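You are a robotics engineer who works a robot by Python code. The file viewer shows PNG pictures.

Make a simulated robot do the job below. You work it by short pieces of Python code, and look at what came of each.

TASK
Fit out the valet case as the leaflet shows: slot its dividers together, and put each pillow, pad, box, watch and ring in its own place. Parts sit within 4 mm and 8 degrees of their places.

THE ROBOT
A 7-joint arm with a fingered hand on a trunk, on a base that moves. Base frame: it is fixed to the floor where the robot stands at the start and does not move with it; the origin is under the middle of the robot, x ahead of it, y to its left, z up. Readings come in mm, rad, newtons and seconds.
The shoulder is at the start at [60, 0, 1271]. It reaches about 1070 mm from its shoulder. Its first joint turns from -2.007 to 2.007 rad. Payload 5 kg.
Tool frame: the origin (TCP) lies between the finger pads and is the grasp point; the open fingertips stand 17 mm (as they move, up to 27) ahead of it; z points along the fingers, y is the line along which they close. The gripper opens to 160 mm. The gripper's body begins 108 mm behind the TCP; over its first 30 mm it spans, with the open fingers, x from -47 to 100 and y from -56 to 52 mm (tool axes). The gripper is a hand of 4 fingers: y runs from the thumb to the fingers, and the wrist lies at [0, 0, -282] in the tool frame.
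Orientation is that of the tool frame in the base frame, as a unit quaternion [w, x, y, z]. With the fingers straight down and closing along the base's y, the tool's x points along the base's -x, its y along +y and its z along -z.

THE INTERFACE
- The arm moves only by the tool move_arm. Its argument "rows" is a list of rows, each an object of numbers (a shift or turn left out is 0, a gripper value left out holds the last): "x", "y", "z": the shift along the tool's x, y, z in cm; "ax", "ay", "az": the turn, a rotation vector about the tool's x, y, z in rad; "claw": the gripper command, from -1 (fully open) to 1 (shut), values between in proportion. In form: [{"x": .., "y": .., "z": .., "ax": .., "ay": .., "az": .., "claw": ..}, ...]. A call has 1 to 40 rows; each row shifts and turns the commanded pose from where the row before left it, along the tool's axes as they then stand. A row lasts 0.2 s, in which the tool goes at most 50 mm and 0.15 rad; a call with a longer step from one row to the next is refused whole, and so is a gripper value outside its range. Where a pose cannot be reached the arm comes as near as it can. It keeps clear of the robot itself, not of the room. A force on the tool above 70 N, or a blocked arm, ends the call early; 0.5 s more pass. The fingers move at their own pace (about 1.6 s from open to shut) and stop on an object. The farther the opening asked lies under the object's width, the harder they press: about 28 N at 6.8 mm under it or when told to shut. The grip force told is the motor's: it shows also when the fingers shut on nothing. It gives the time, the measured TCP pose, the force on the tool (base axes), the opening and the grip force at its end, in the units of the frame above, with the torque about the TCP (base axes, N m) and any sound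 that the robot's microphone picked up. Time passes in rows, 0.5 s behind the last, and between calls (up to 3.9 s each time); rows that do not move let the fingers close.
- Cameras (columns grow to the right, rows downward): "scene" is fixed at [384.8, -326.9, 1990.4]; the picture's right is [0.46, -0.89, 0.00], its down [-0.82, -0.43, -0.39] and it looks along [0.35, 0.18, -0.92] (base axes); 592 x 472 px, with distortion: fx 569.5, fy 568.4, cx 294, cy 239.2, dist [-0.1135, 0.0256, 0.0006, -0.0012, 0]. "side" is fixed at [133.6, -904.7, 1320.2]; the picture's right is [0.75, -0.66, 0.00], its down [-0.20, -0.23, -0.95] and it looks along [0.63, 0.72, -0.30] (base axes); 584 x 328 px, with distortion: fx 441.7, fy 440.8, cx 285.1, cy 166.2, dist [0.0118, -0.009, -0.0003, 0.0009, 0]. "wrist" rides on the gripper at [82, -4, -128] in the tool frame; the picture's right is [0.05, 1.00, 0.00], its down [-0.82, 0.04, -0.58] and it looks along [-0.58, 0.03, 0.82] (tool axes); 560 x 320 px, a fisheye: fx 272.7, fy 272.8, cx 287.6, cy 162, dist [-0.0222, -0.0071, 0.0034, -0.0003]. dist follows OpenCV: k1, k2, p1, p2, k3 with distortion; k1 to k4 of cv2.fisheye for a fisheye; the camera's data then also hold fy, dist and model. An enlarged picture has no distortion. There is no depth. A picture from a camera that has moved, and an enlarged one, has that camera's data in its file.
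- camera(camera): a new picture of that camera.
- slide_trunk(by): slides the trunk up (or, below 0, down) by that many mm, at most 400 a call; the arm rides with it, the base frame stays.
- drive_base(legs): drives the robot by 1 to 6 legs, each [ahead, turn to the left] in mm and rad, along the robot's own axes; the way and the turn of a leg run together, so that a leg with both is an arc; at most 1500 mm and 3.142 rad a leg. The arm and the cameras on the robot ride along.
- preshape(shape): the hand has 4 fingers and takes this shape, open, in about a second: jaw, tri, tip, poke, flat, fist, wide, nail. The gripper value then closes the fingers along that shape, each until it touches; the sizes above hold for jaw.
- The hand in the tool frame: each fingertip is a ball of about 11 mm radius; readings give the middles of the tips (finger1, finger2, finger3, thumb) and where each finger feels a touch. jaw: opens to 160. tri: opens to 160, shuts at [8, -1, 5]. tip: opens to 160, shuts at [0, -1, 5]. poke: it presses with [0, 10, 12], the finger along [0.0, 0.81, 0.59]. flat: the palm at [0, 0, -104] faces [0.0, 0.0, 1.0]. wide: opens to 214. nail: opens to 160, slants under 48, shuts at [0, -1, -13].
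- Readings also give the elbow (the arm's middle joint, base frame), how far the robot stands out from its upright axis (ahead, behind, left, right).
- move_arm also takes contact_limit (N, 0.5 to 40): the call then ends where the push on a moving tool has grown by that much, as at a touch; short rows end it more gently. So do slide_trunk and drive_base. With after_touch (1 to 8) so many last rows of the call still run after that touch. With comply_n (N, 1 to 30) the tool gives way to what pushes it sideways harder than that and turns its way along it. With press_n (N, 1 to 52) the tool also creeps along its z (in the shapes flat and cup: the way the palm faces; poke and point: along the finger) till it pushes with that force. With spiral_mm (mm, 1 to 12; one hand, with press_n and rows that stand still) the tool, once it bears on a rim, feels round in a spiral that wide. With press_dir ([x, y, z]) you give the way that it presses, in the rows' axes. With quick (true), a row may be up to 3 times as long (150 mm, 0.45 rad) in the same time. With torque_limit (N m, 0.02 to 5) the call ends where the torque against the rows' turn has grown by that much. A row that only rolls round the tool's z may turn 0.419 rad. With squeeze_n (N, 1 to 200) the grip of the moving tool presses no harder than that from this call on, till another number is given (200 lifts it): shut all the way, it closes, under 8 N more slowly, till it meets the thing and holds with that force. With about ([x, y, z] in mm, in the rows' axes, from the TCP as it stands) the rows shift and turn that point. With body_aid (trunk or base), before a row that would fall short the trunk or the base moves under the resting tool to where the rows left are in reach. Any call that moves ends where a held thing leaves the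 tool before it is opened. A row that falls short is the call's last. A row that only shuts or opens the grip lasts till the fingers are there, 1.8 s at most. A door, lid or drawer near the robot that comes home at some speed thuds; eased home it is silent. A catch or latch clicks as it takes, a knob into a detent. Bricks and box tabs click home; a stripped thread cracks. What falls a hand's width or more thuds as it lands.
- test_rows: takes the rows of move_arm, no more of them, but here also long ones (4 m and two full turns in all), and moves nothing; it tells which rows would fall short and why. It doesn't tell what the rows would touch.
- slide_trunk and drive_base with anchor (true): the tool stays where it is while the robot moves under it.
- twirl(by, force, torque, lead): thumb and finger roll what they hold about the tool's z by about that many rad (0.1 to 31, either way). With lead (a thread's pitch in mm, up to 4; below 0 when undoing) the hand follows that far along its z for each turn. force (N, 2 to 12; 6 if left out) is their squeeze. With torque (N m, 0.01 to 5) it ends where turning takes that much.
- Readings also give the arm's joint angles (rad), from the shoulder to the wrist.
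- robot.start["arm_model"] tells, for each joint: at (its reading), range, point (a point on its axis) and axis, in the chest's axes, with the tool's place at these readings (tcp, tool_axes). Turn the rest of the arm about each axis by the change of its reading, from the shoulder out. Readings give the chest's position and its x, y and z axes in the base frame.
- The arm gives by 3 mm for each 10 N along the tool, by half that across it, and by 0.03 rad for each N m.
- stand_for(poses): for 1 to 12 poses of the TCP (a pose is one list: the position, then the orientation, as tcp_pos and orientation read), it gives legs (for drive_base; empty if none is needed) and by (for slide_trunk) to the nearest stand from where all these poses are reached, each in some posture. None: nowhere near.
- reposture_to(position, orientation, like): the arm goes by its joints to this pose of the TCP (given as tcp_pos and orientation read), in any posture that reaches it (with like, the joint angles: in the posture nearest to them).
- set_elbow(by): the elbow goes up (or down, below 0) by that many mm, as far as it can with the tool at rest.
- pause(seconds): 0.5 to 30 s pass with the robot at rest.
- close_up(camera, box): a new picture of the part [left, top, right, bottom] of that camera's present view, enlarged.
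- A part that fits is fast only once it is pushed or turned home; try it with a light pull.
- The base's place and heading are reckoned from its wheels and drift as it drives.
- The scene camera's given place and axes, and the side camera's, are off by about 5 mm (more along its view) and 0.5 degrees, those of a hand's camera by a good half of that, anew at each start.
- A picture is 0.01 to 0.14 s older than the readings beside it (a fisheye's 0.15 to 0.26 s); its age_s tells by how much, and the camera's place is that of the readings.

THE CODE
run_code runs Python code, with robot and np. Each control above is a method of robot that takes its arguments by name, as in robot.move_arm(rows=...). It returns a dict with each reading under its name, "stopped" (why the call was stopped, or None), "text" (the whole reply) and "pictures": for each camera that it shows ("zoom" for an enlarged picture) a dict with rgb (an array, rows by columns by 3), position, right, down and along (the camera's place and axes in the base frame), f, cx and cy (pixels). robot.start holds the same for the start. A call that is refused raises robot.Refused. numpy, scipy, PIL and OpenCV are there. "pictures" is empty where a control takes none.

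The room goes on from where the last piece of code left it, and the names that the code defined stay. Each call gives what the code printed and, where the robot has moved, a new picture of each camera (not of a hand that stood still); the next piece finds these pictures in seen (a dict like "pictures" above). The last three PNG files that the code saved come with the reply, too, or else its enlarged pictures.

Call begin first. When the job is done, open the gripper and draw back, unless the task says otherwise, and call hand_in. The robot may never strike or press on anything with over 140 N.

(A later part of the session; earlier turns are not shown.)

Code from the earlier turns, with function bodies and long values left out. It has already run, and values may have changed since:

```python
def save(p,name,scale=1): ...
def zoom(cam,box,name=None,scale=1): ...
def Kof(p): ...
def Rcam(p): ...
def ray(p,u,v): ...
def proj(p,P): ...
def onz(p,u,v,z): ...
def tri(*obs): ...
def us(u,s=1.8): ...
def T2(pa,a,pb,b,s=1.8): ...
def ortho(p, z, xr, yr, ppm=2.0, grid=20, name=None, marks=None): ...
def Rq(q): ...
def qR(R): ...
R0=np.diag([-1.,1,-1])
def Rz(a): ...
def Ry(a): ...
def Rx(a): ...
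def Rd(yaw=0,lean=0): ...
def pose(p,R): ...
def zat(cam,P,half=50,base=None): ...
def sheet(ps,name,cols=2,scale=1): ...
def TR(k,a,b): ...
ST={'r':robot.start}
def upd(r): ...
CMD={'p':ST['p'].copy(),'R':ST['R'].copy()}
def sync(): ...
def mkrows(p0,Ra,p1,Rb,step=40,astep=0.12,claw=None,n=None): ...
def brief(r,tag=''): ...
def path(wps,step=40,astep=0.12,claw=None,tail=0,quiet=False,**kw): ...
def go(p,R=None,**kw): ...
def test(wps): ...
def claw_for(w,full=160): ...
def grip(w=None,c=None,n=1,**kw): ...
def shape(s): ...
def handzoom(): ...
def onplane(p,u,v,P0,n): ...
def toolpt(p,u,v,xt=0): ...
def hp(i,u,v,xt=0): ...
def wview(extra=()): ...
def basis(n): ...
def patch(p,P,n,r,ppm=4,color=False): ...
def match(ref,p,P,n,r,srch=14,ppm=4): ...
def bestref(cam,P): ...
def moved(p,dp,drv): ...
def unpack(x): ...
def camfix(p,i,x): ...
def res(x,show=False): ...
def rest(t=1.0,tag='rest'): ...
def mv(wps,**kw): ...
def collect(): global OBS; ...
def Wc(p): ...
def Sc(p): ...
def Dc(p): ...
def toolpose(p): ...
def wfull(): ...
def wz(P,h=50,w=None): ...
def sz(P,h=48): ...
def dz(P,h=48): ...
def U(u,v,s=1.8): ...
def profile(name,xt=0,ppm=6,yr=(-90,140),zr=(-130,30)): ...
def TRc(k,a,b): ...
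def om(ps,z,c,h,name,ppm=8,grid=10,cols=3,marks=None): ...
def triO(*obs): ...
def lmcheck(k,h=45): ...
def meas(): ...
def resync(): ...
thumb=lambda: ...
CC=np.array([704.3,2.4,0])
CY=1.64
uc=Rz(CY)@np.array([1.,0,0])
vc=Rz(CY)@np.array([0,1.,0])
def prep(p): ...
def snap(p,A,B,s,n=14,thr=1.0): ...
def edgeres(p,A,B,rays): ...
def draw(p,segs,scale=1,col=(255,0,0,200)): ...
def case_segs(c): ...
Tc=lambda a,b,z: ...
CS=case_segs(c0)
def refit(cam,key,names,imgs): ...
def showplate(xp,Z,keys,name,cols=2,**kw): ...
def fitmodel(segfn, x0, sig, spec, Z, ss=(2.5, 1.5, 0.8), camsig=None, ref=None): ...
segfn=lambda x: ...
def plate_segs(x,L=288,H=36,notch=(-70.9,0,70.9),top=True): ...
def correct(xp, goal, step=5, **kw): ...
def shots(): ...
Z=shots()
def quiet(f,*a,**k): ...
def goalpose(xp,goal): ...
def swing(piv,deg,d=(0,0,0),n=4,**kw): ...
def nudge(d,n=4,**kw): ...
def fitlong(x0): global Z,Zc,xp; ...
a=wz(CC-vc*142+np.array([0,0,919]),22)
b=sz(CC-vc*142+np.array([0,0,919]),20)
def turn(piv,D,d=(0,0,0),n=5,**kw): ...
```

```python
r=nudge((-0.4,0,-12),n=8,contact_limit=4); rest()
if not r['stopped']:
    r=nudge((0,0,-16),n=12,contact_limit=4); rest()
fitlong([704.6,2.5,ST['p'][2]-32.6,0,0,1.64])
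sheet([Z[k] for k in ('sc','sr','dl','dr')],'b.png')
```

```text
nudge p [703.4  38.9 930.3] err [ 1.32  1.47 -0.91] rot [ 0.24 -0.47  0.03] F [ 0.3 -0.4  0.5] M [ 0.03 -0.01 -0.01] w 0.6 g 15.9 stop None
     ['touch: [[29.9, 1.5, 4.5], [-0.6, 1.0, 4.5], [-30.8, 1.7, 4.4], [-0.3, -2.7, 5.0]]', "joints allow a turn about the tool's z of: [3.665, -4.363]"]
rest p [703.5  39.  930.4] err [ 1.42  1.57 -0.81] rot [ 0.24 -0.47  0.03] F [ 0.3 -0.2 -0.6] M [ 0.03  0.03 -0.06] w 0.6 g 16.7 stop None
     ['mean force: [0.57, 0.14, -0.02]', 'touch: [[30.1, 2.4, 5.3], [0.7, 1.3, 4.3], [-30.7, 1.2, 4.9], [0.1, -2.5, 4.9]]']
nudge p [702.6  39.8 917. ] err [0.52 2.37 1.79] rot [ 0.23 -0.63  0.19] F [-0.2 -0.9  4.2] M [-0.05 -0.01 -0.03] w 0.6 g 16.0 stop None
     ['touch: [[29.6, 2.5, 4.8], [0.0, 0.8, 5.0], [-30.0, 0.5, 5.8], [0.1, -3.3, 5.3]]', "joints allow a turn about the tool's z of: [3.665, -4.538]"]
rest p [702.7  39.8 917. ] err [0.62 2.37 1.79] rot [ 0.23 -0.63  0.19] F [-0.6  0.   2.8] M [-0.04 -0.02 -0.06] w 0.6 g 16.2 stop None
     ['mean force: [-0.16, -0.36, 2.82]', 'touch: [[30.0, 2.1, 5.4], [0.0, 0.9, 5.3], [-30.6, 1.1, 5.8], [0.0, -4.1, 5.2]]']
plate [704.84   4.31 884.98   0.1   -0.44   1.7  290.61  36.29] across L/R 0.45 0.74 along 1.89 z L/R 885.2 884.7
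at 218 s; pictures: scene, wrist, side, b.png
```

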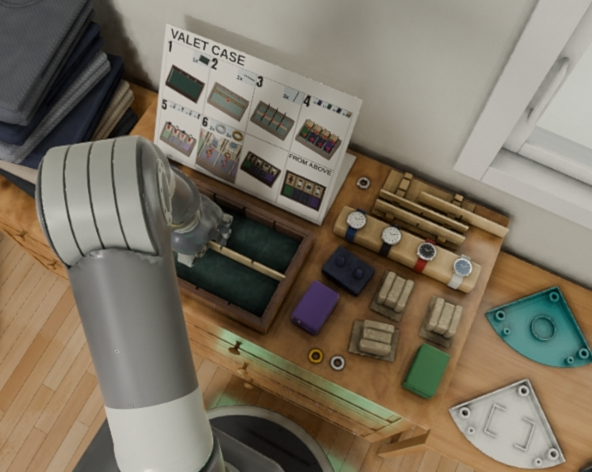

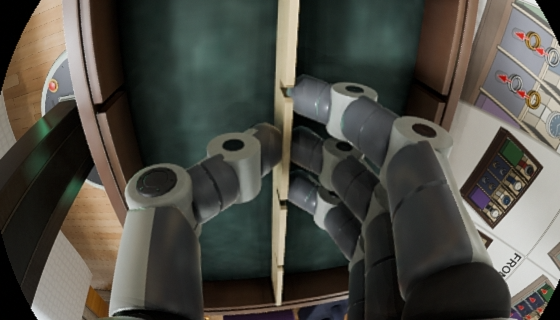

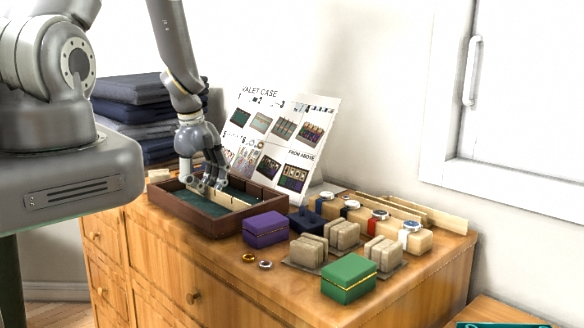

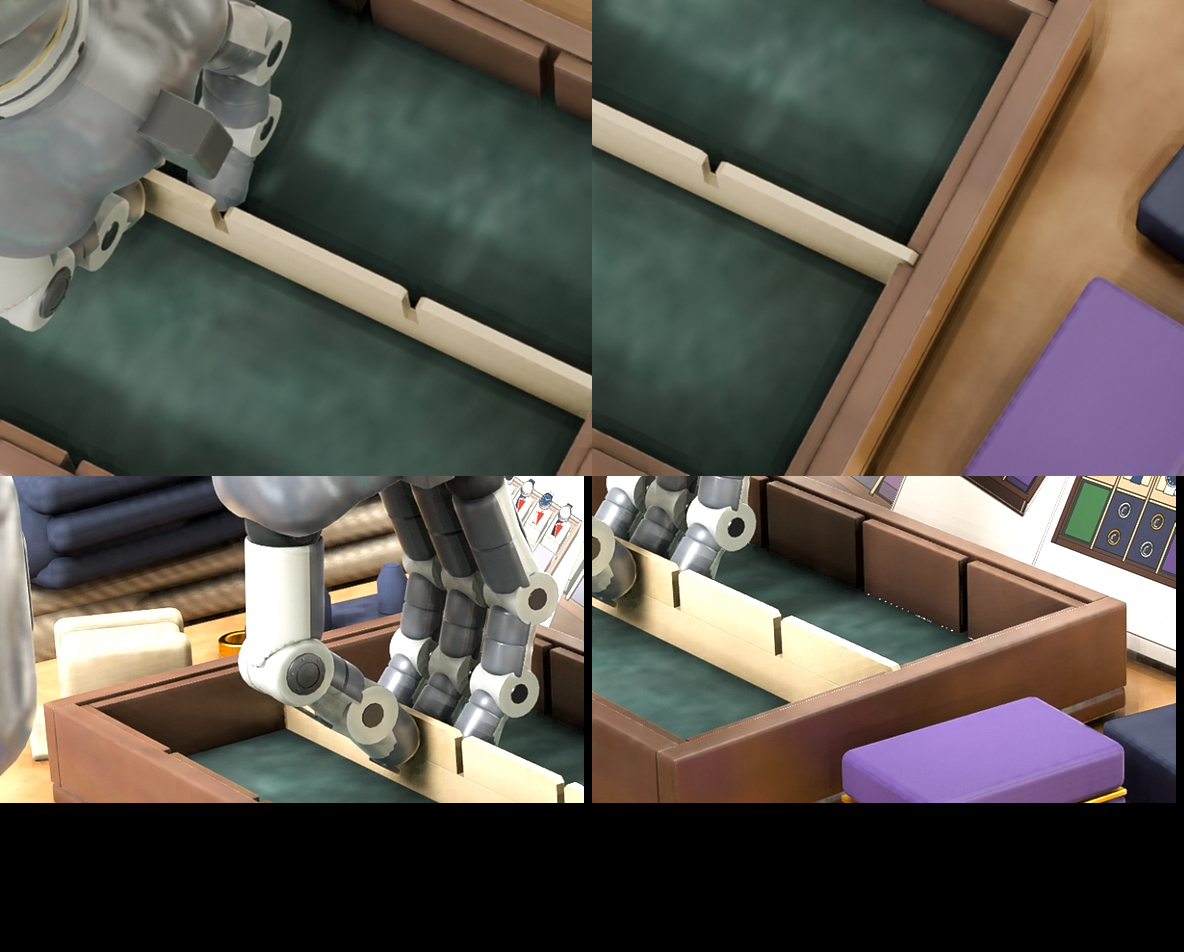

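```python
grip(18,n=2)
p0=CMD['p'].copy()
mv([(p0+np.array([0,0,25]),None,8),(p0+np.array([0,0,110]),None,30)]); resync()
a=wz(CC+np.array([0,-40,921]),110)
mv([((720,-280,1030),Rd(-88.25,10)),((980,-420,985),Rz(1.75)@Rd(-90,11.5))],claw=claw_for(14)); resync()
Zs=dict(s=sz(CC+np.array([0,0,915]),85),w=wz((1020,-440,914),110))
ortho(Zs['s'],921,(585,825),(-165,170),3,20,'a.png');
ortho(Zs['w'],914,(930,1090),(-520,-340),5,10,'b.png');
save(dz((1010,-420,910),60),'c.png',1.6)
```

```text
grip p [702.3  41.1 915.7] err [0.22 3.67 0.49] rot [ 0.31 -0.55  0.19] F [-0.2  1.   0. ] M [ 0.    0.01 -0.01] w 17.3 g 0.1 stop None
     ['mean force: [-0.05, -0.06, 1.38]', "joints allow a turn about the tool's z of: [3.665, -4.538]"]
at p [ 700.3   39.6 1023.8] err [-1.78  2.17 -1.41] rot [ 0.31 -0.55  0.19] F [ 0.1 -0.3 -0.5] M [0.   0.01 0.  ] w 17.6 g 0.0 stop None
     ['mean force: [-0.13, 0.03, 0.03]']
resync [ 701.09   39.36 1024.2 ] e [-1.    1.93 -1.02] [ 0.33 -0.44  0.23]
at p [ 979.9 -420.9  984.8] err [-0.1 -0.9 -0.2] rot [-0.11  0.05  0.11] F [-0.3 -0.7 -0.9] M [ 0.03  0.02 -0.01] w 14.6 g 0.1 stop None
     ['mean force: [-0.12, 0.03, -0.24]']
resync [ 979.29 -420.6   984.97] e [-0.71 -0.6  -0.03] [-0.1   0.12  0.09]
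at 227 s; pictures: scene, wrist, side, a.png, b.png, c.png
```

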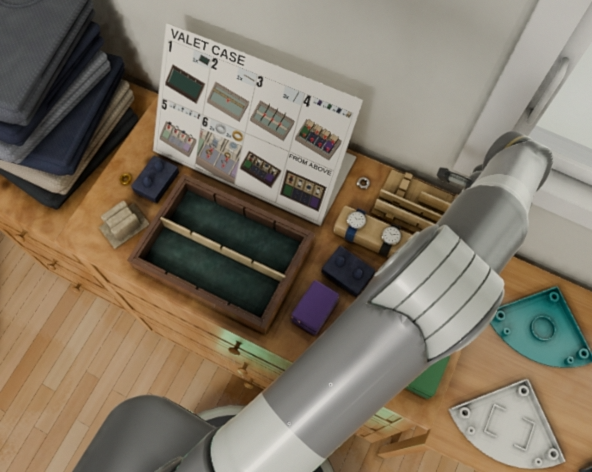

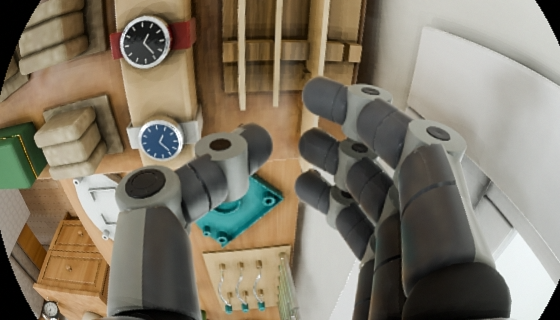

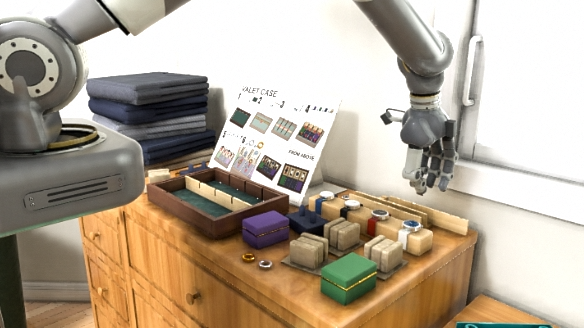

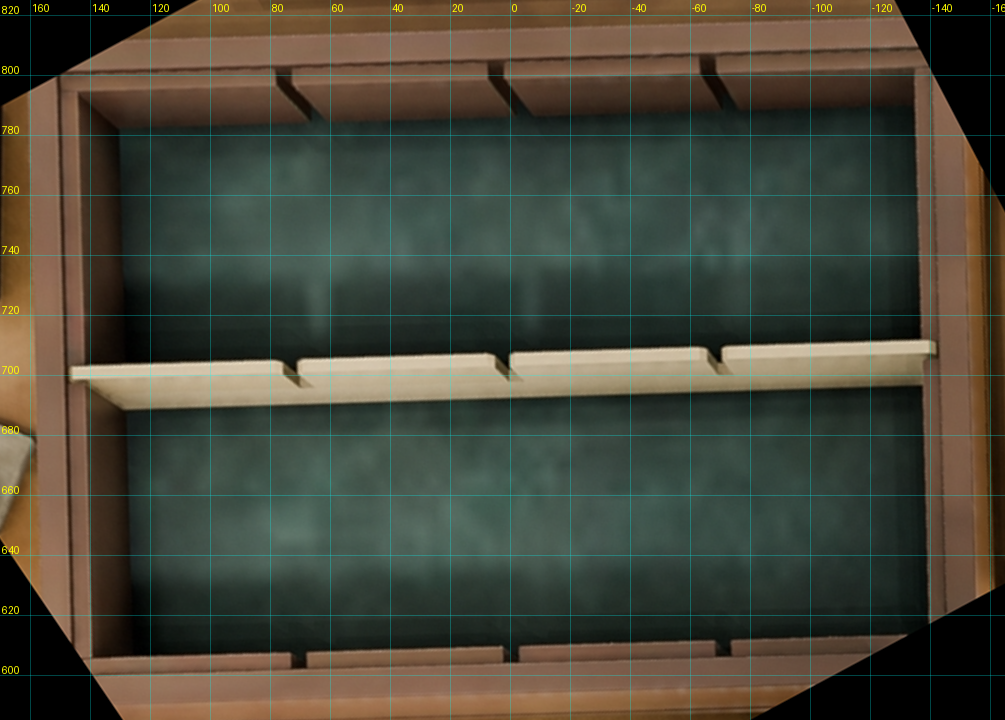

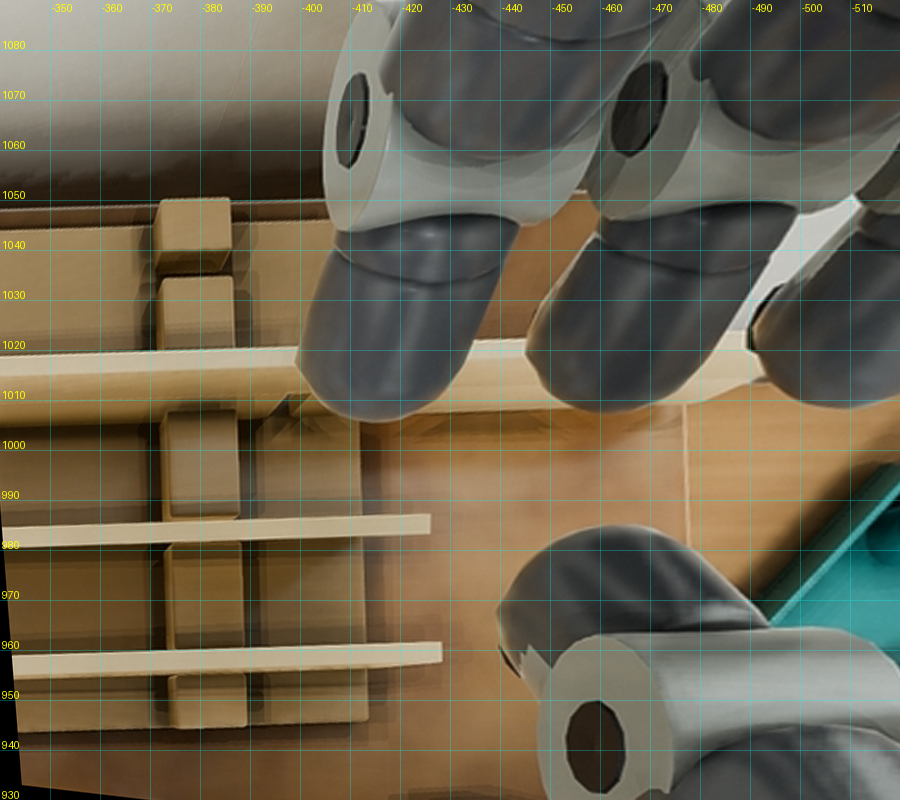

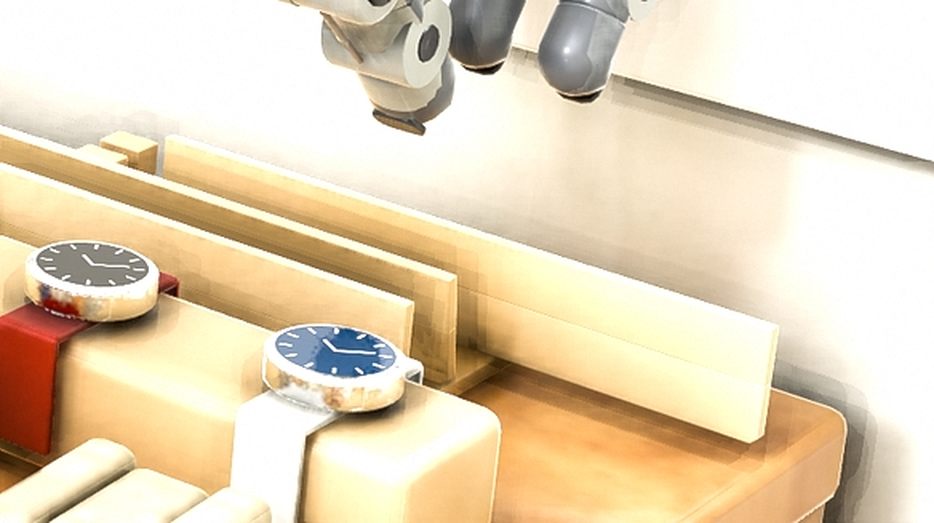

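```python
Rg=Rz(1.7)@Rd(-90,10.5)
mv([((1018.8,-452,940),Rg,15)]); resync()
r=path([((1019.3,-452,930),Rg,3),((1019.3,-452,908.5),Rg,3)],contact_limit=2.5); rest(); resync()
a=wz((1020,-452,905),75)
sheet([a,dz((1020,-450,930),50)],'a.png',2)
```

```text
at p [1021.8 -451.8  943. ] err [3.  0.2 3. ] rot [ 0.2  -0.04 -0.3 ] F [ 0.1 -0.1 -0.6] M [ 0.01  0.02 -0.01] w 14.6 g 0.0 stop None
     ['mean force: [-0.03, -0.55, 0.08]']
resync [1021.92 -451.55  943.89] e [3.12 0.45 3.89] [ 0.12 -0.02 -0.3 ]
 p [1019.1 -452.2  907.2] err [-0.2 -0.2 -1.3] rot [-0.16 -0.05  0.08] F [ 0.2 -0.1  0. ] M [0.02 0.   0.02] w 14.6 g 0.0 stop None
     ["joints allow a turn about the tool's z of: [4.189, -2.793]"]
rest p [1019.  -452.1  907.2] err [-0.3 -0.1 -1.3] rot [-0.16 -0.05  0.08] F [-0.2  0.4  1.1] M [ 0.   -0.02 -0.02] w 14.6 g 0.1 stop None
     ['mean force: [0.1, -0.16, -0.03]']
resync [1019.8  -452.54  907.46] e [ 0.5  -0.54 -1.04] [-0.13 -0.08  0.04]
at 234 s; pictures: scene, wrist, side, a.png
```

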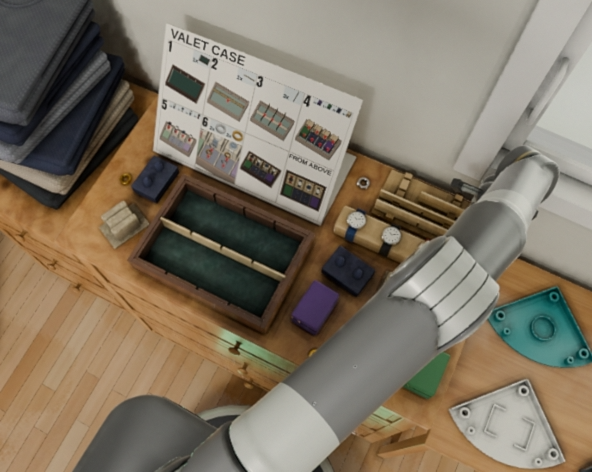

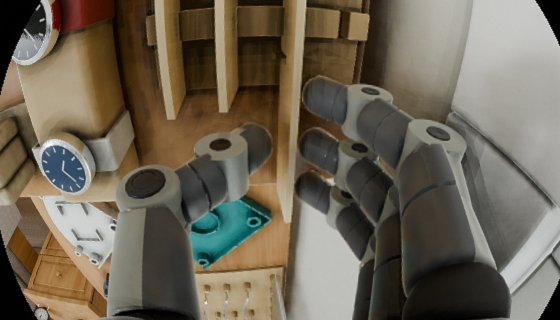

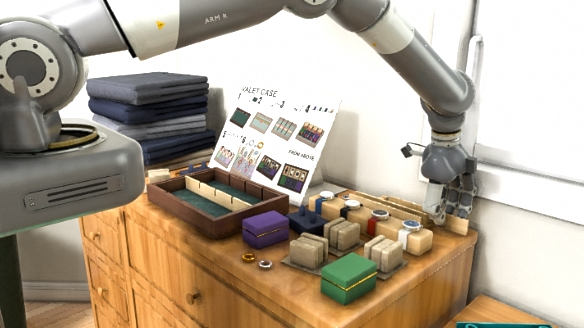

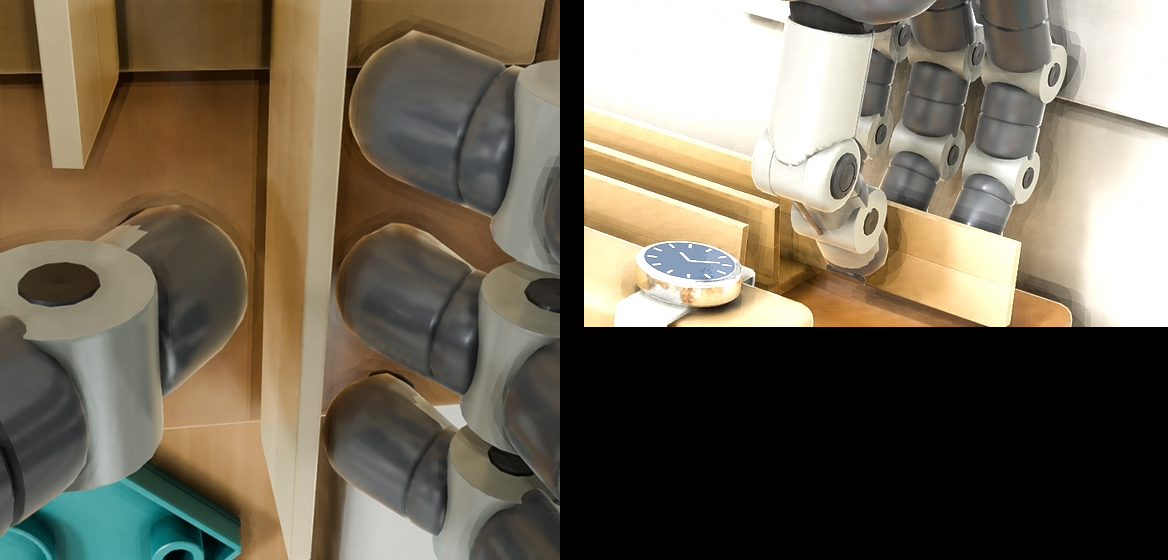

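```python
grip(8,n=2,squeeze_n=6); grip(3,n=4,squeeze_n=6); r=grip(c=1,n=3,squeeze_n=16)
p0=CMD['p'].copy()
r=path([(p0+np.array([0,0,18]),None,3),(p0+np.array([-8,0,45]),None,6),(p0+np.array([-40,0,80]),None,10)],contact_limit=4); rest()
assert not r['stopped']
def Rs(tilt=10): return Rz(CY)@Rx(tilt)@R0      # tool z tips toward +y
print(Rs()[:,2])
def slotc(k): return CC+vc*70.9*k
mv([((880,-380,1020),Rd(-70,5),25),((730,-200,1020),Rs(),25),(slotc(1)+uc*49+np.array([0,0,1000]),Rs(),25),(slotc(1)+uc*49+np.array([0,0,970]),Rs(),10)]); resync()
def shots2(k,z=935):
    c=slotc(k)+np.array([0,0,z])
    return dict(wf=wz(c+uc*97,50),wn=wz(c+uc*0,70),db=dz(c+uc*60),df=dz(c-uc*60),sf=sz(c-uc*50))
Z=shots2(1,945)
sheet([Z['wf'],Z['wn']],'a.png'); sheet([Z['sf'],Z['db'],Z['df']],'b.png')
```

```text
grip p [1019.  -452.1  907.2] err [-0.8   0.44 -0.26] rot [-0.03  0.02  0.03] F [ 0.6 -0.6  0.3] M [ 0.01  0.02 -0.01] w 7.3 g 0.1 stop None
     ['mean force: [0.0, -0.04, 0.03]', "joints allow a turn about the tool's z of: [4.189, -2.793]"]
grip p [1019.  -452.1  907.1] err [-0.8   0.44 -0.36] rot [-0.03  0.02  0.03] F [-0.3  0.  -0.7] M [-0.05  0.02 -0.02] w 0.3 g 6.0 stop None
     ['mean force: [0.06, -0.04, -0.06]', 'touch: [[31.0, 2.0, 5.4], [0.3, 2.2, 5.4], [-29.2, 1.2, 5.0], [-0.3, -1.5, 5.5]]', "joints allow a turn about the tool's z of: [4.189, -2.793]"]
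grip p [1019.  -452.1  907.1] err [-0.8   0.44 -0.36] rot [-0.03  0.02  0.03] F [ 0.6  0.3 -0.2] M [-0.02 -0.02  0.  ] w 0.4 g 16.3 stop None
     ['mean force: [0.08, -0.11, 0.12]', 'touch: [[31.7, 2.0, 5.4], [0.3, 2.0, 4.8], [-29.5, 1.7, 5.2], [-0.2, -1.9, 5.6]]', "joints allow a turn about the tool's z of: [4.189, -2.793]"]
 p [ 977.  -452.4  987.6] err [-2.8   0.14  0.14] rot [ 0.05 -0.06  0.04] F [ 1.1  0.4 -0.1] M [0.01 0.02 0.02] w 0.4 g 16.2 stop None
     ['touch: [[30.5, 1.6, 5.5], [0.8, 2.2, 5.5], [-30.9, 0.7, 5.1], [0.4, -1.7, 4.3]]', "joints allow a turn about the tool's z of: [4.363, -2.793]"]
rest p [ 977.1 -452.5  987.2] err [-2.7   0.04 -0.26] rot [-0.03  0.02  0.03] F [-0.3 -0.4 -0.8] M [-0.02 -0.04  0.01] w 0.4 g 15.4 stop None
     ['mean force: [0.05, -0.15, -0.13]', 'touch: [[31.9, 1.7, 4.6], [0.1, 2.0, 5.0], [-29.8, 1.3, 4.7], [0.2, -2.0, 5.3]]']
[-0.    0.17 -0.98]
at p [748.1  72.9 971.1] err [-3.15 -1.77  1.1 ] rot [ 0.21 -0.03  0.08] F [-0.4 -0.1 -0.6] M [ 0.03 -0.02 -0.01] w 0.3 g 16.1 stop None
     ['mean force: [-0.12, -0.1, 0.0]', 'touch: [[30.4, 3.0, 6.3], [-0.4, 1.9, 5.8], [-30.4, 0.9, 4.8], [-0.1, -2.2, 5.0]]']
resync [748.39  73.52 971.03] e [-2.86 -1.15  1.03] [ 0.17 -0.02  0.19]
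at 252 s; pictures: scene, wrist, side, a.png, b.png
```

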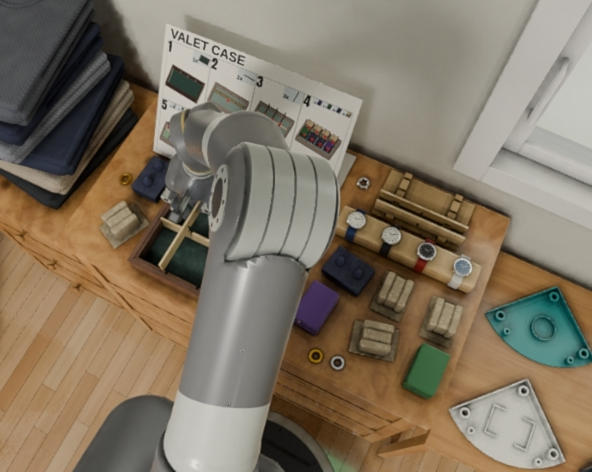

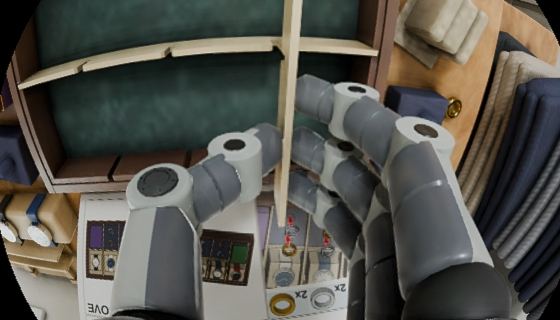

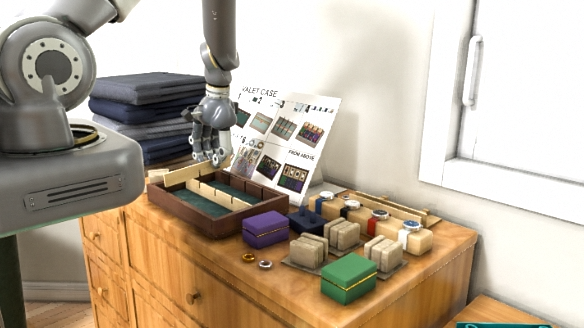

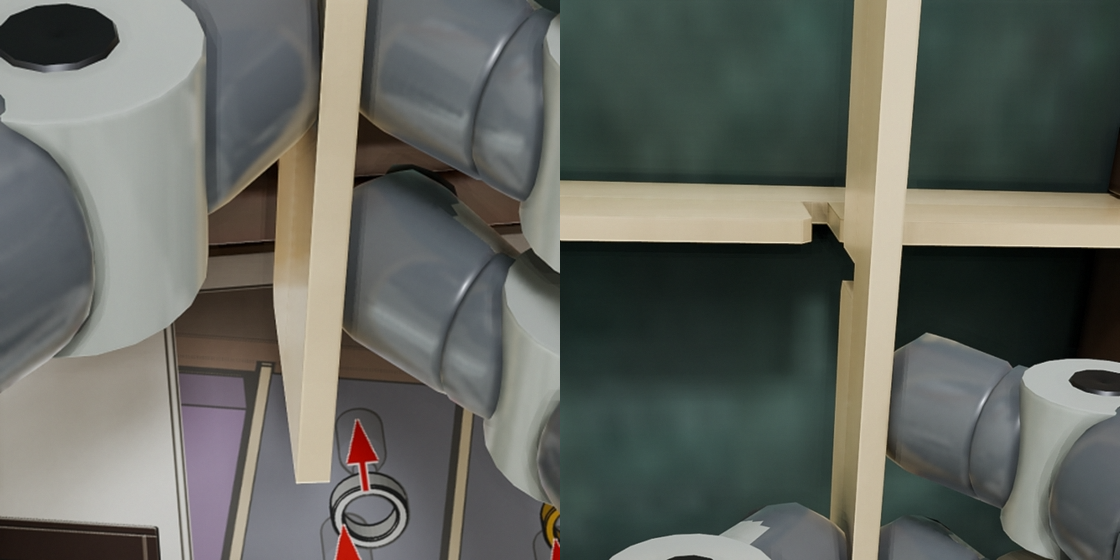

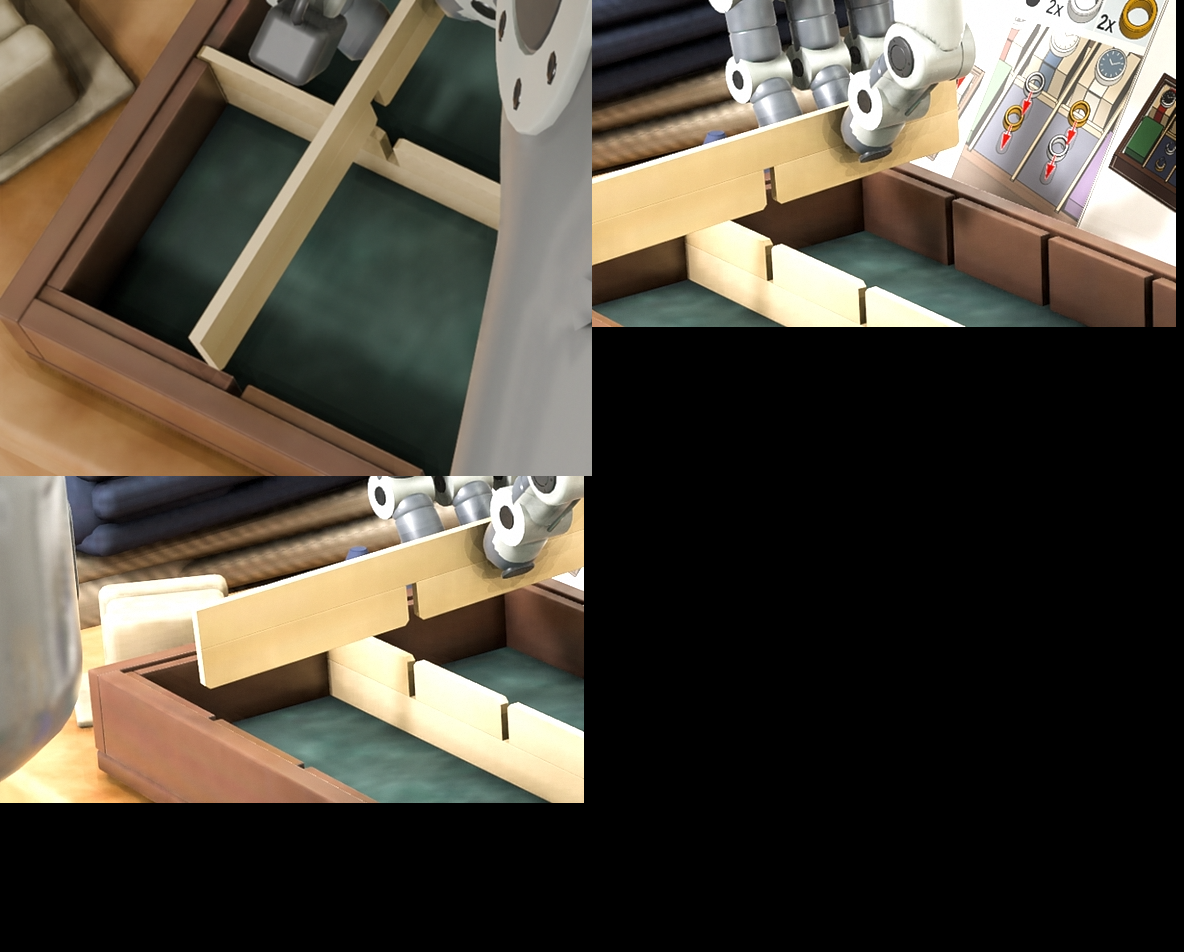

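```python
segs2=lambda x: plate_segs(x[:6],L=x[6],H=x[7],notch=(0,),top=False)
spec2={'wf':[('bf',0.03,0.15),('tb',0.0,0.12),('tf',0,0.3)],'wn':[('bf',0.33,0.46),('bf',0.55,0.72),('tb',0.45,0.65)],
 'sf':[('bf',0.55,0.97),('tb',0.5,1),('lb',0.55,1)],'db':[('bf',0.03,0.46),('bf',0.55,0.8),('tb',0.55,0.8),('rf',0.55,1),'nf0-1','nf0+1'],'df':[('bf',0.55,0.97),('tb',0.6,1),('lb',0.55,1),'nf0-1','nf0+1']}
def fitshort(k,x0,Z,spec=spec2,L=199.3,sL=0.3,show=True,ss=(2.5,1.5,0.8)):
    xp,Zc=(fitmodel if show else lambda *a,**k: quiet(fitmodel,*a,**k))(segs2,np.array([*x0,L,36.3]),np.array([2,2,2,1,2,1,sL,0.2]),spec,Z,ref=CS,ss=ss)
    d=xp[:3]-slotc(k); da=np.radians(xp[5]-CY-90)*97
    print('plate',xp,'across F/B',round(d@vc-da,2),round(d@vc+da,2),'along',round(d@uc,2),'z F/B',round(xp[2]+np.radians(xp[3])*97,1),round(xp[2]-np.radians(xp[3])*97,1))
    return xp,Zc
def showshort(xp,Zc):
    S=list(segs2(xp).values())
    sheet([draw(Zc[k],S) for k in Zc if k[0]=='w'],'a.png'); sheet([draw(Zc[k],S) for k in Zc if k[0]!='w'],'b.png')
xp,Zc=fitshort(1,[699.5,74.5,941,0,0,91.8],Z,sL=2,ss=(3.5,2,1,0.8)); showshort(xp,Zc)
```

```text
fit [702.78  75.72 938.53  -3.81  -3.51  90.46 197.36  36.45] wcam [-0.02 -0.17  0.33 -0.97  0.11 -1.22]
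   [('wf', 'bf', 4, -0.05), ('wf', 'tb', 5, 0.02), ('wf', 'tf', 13, 0.0), ('wn', 'bf', 6, 0.0), ('wn', 'bf', 6, -0.03), ('wn', 'tb', 9, 0.04), ('sf', 'bf', 18, 0.05), ('sf', 'tb', 23, -0.08), ('sf', 'lb', 5, 0.04), ('db', 'bf', 18, 0.0), ('db', 'bf', 10, 0.11), ('db', 'tb', 11, 0.06), ('db', 'nf0-1', 5, -0.05), ('db', 'nf0+1', 5, 0.01), ('df', 'bf', 20, 0.02), ('df', 'tb', 17, -0.02), ('df', 'lb', 5, -0.07), ('df', 'nf0-1', 5, -0.01), ('df', 'nf0+1', 5, 0.08)]
plate [702.78  75.72 938.53  -3.81  -3.51  90.46 197.36  36.45] across F/B 4.43 0.44 along 0.58 z F/B 932.1 945.0
at 252 s; pictures: a.png, b.png
```

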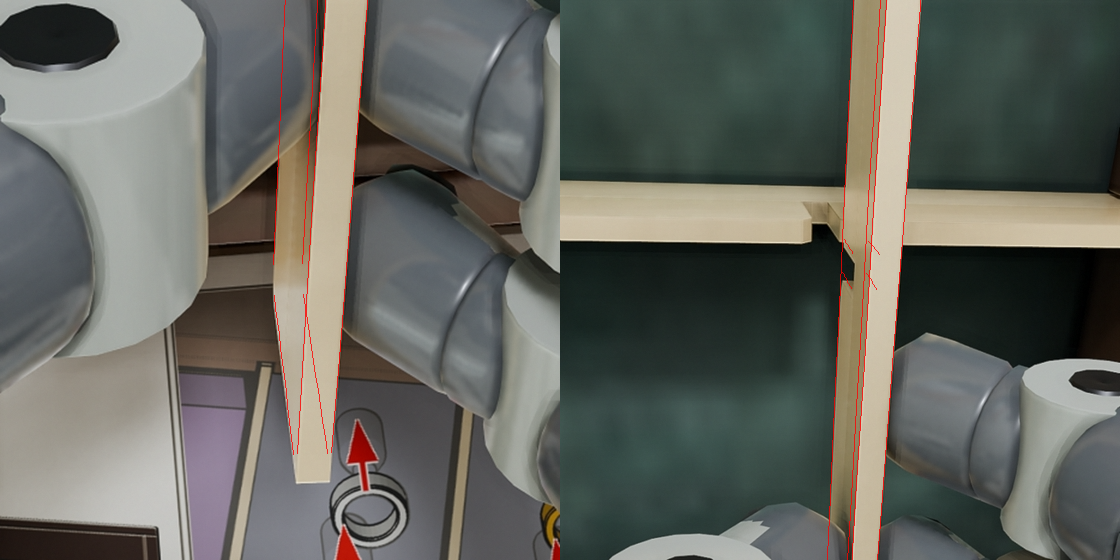

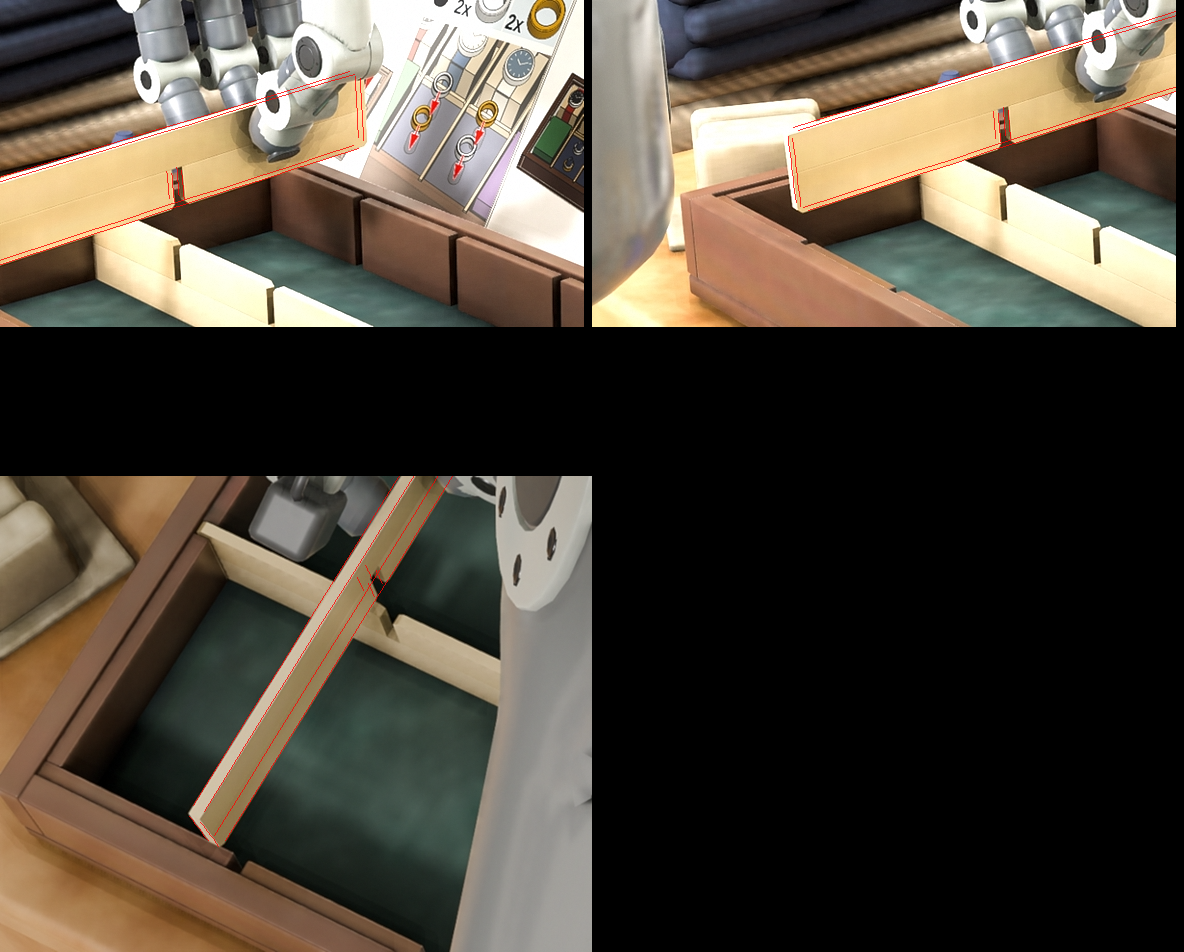

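```python
grip(c=1,n=2,squeeze_n=22)
def G(k,z,dv=0,du=0,pitch=0): 
    c=slotc(k)+vc*dv+uc*du; return [c[0],c[1],z,pitch,0,CY+90]
g=G(1,929); correct(xp,g); meas()
Z=shots2(1,935)
xp,Zc=fitshort(1,g,Z,L=198.5,sL=0.7); showshort(xp,Zc)
```

```text
grip p [748.1  72.9 971.1] err [-0.29 -0.62  0.07] rot [ 0.05 -0.02 -0.11] F [ 0.2 -0.3 -0.4] M [-0.01 -0.01 -0.02] w 0.3 g 22.1 stop None
     ['mean force: [0.0, -0.14, -0.34]', 'touch: [[30.9, 3.5, 5.1], [0.4, 1.5, 5.0], [-30.0, 1.1, 4.8], [0.0, -2.1, 4.9]]', "joints allow a turn about the tool's z of: [5.411, -2.443]"]
at p [750.5  74.1 957.6] err [ 0.58  0.04 -0.89] rot [-0.12  0.21 -0.12] F [-0.1  0.2  0.3] M [-0.03 -0.03  0.  ] w 0.3 g 22.4 stop None
     ['mean force: [-0.12, 0.17, -0.09]', 'touch: [[31.5, 2.3, 5.4], [0.1, 1.8, 4.9], [-29.8, 1.4, 4.6], [-0.4, -1.6, 5.7]]']
fit [701.6   73.67 928.14   0.34   0.68  91.84 201.15  36.34] wcam [-0.01  0.67  0.37 -0.51  0.04 -0.79]
   [('wf', 'bf', 3, -0.06), ('wf', 'tb', 5, -0.01), ('wf', 'tf', 13, 0.01), ('wn', 'bf', 6, -0.01), ('wn', 'bf', 6, -0.02), ('wn', 'tb', 9, 0.04), ('sf', 'bf', 20, 0.05), ('sf', 'tb', 24, -0.07), ('sf', 'lb', 2, 0.24), ('db', 'bf', 20, -0.0), ('db', 'bf', 12, -0.0), ('db', 'tb', 12, 0.03), ('db', 'rf', 3, 0.2), ('db', 'nf0-1', 5, -0.12), ('db', 'nf0+1', 5, -0.1), ('df', 'bf', 20, -0.01), ('df', 'tb', 16, -0.02), ('df', 'lb', 5, 0.13), ('df', 'nf0-1', 5, -0.01), ('df', 'nf0+1', 5, -0.04)]
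plate [701.6   73.67 928.14   0.34   0.68  91.84 201.15  36.34] across F/B 0.08 0.75 along -0.66 z F/B 928.7 927.6
at 255 s; pictures: scene, wrist, side, a.png, b.png
```

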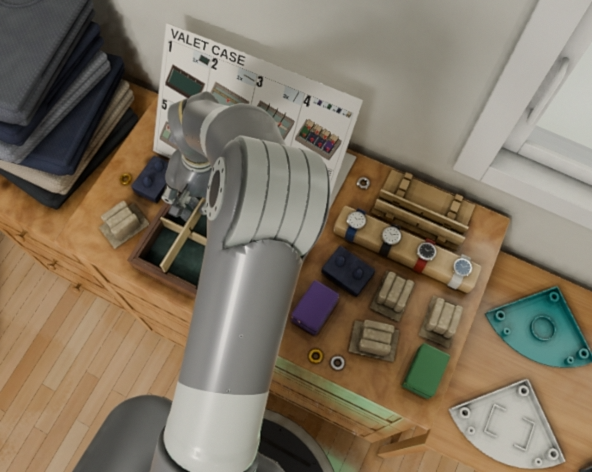

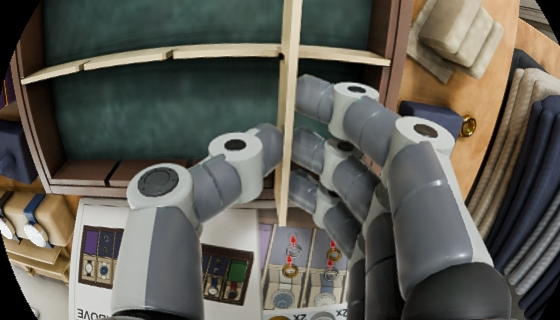

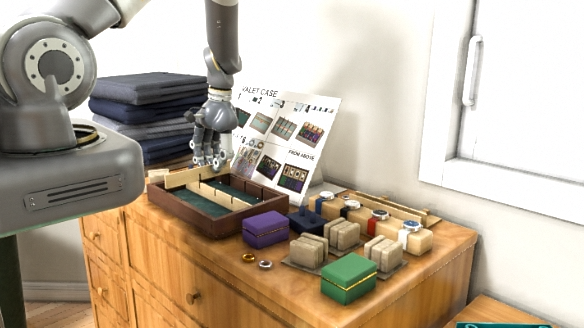

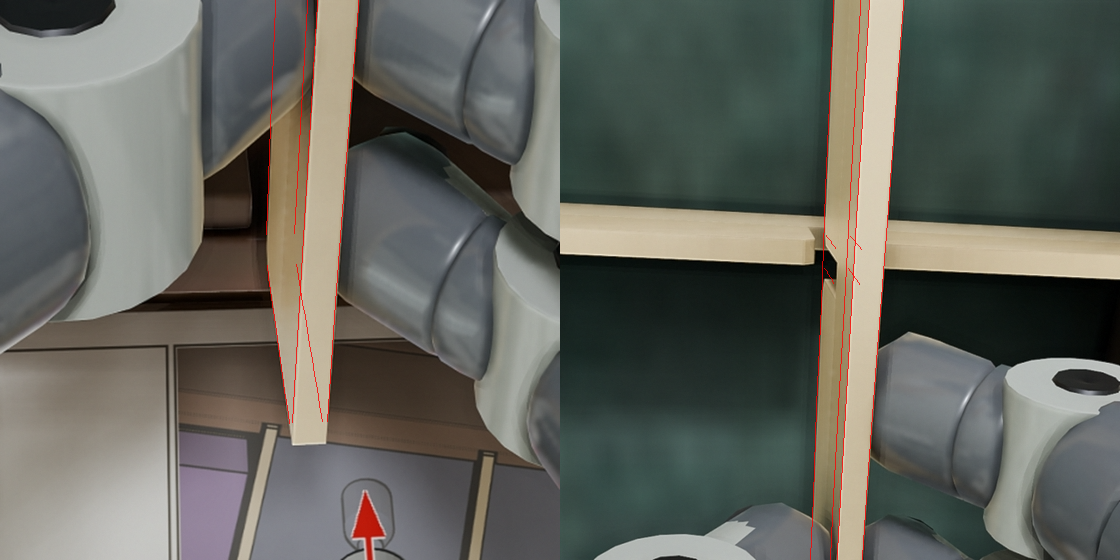

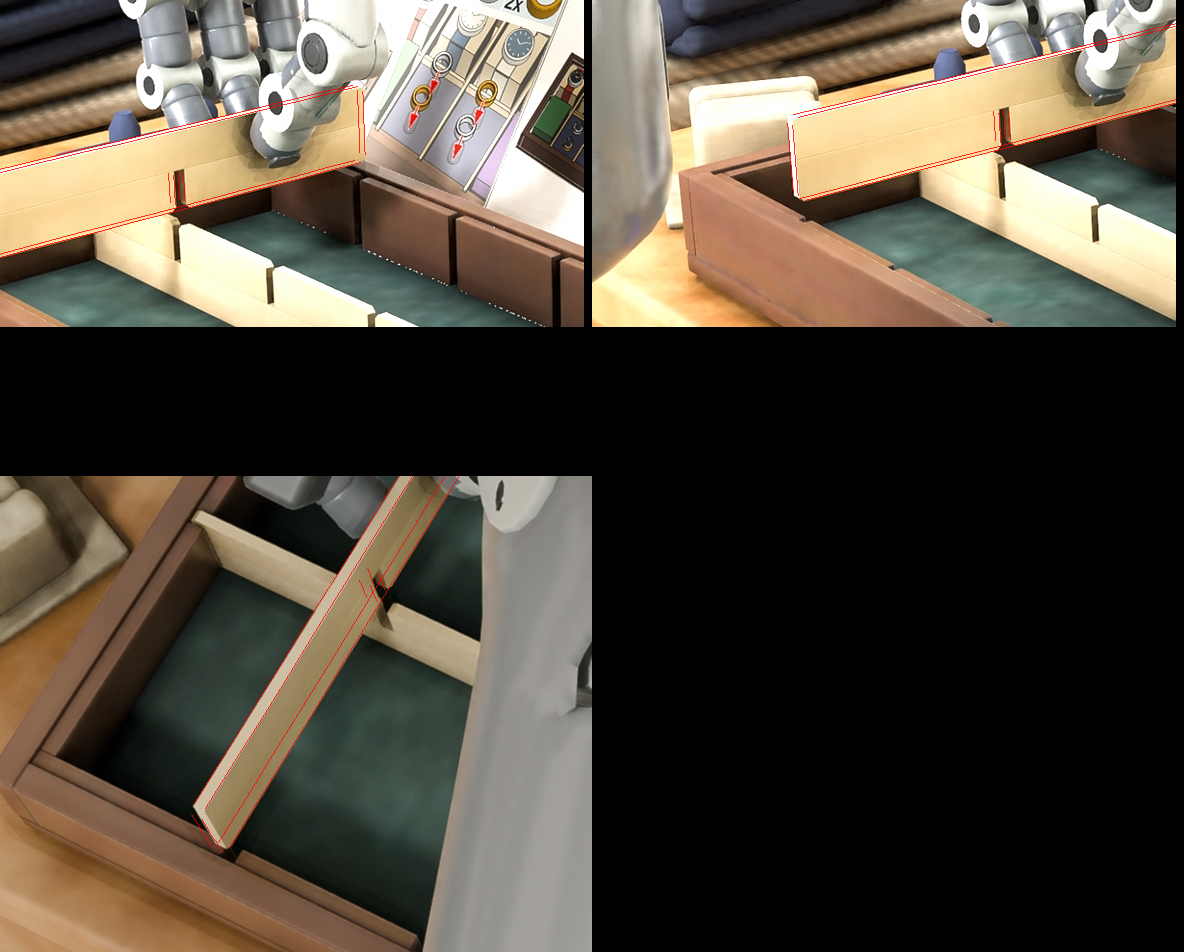

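```python
def step2(k,z,dv=0,du=0.3,gain=1.0,lim=None,show=False):
    global xp,Zc,Z
    g=np.array(G(k,z,dv,du)); g2=np.array(xp[:6])+gain*(g-np.array(xp[:6])); g2[2]=z
    p1,R1=goalpose(xp,g2); pb=ST['p'].copy()
    kw={} if lim is None else dict(contact_limit=lim)
    r=path([(p1,R1,1.5)],quiet=True,**kw); rest(); meas()
    Z=shots2(k,z+5)
    g2[2]=xp[2]+ST['p'][2]-pb[2]
    xp,Zc=fitshort(k,g2,Z,L=199.3,sL=0.1,show=show)
    return r
step2(1,923.5)
sheet([Z['wf'],Z['wn']],'a.png'); sheet([Z['sf'],Z['db'],Z['df']],'b.png')
```

```text
rest p [750.3  72.8 952.5] err [-0.43 -0.34 -1.62] rot [-0.34  0.3   0.16] F [ 0.2 -0.7 -0.4] M [ 0.03 -0.02  0.  ] w 0.3 g 21.5 stop None
     ['mean force: [-0.16, -0.04, -0.29]', 'touch: [[29.1, 1.7, 5.9], [-0.6, 2.2, 5.6], [-30.7, 1.8, 5.8], [-0.3, -2.2, 5.1]]']
plate [702.58  71.68 923.41  -0.03  -0.08  92.12 199.29  36.4 ] across F/B -2.42 -0.78 along 0.26 z F/B 923.4 923.5
at 257 s; pictures: scene, wrist, side, a.png, b.png
```

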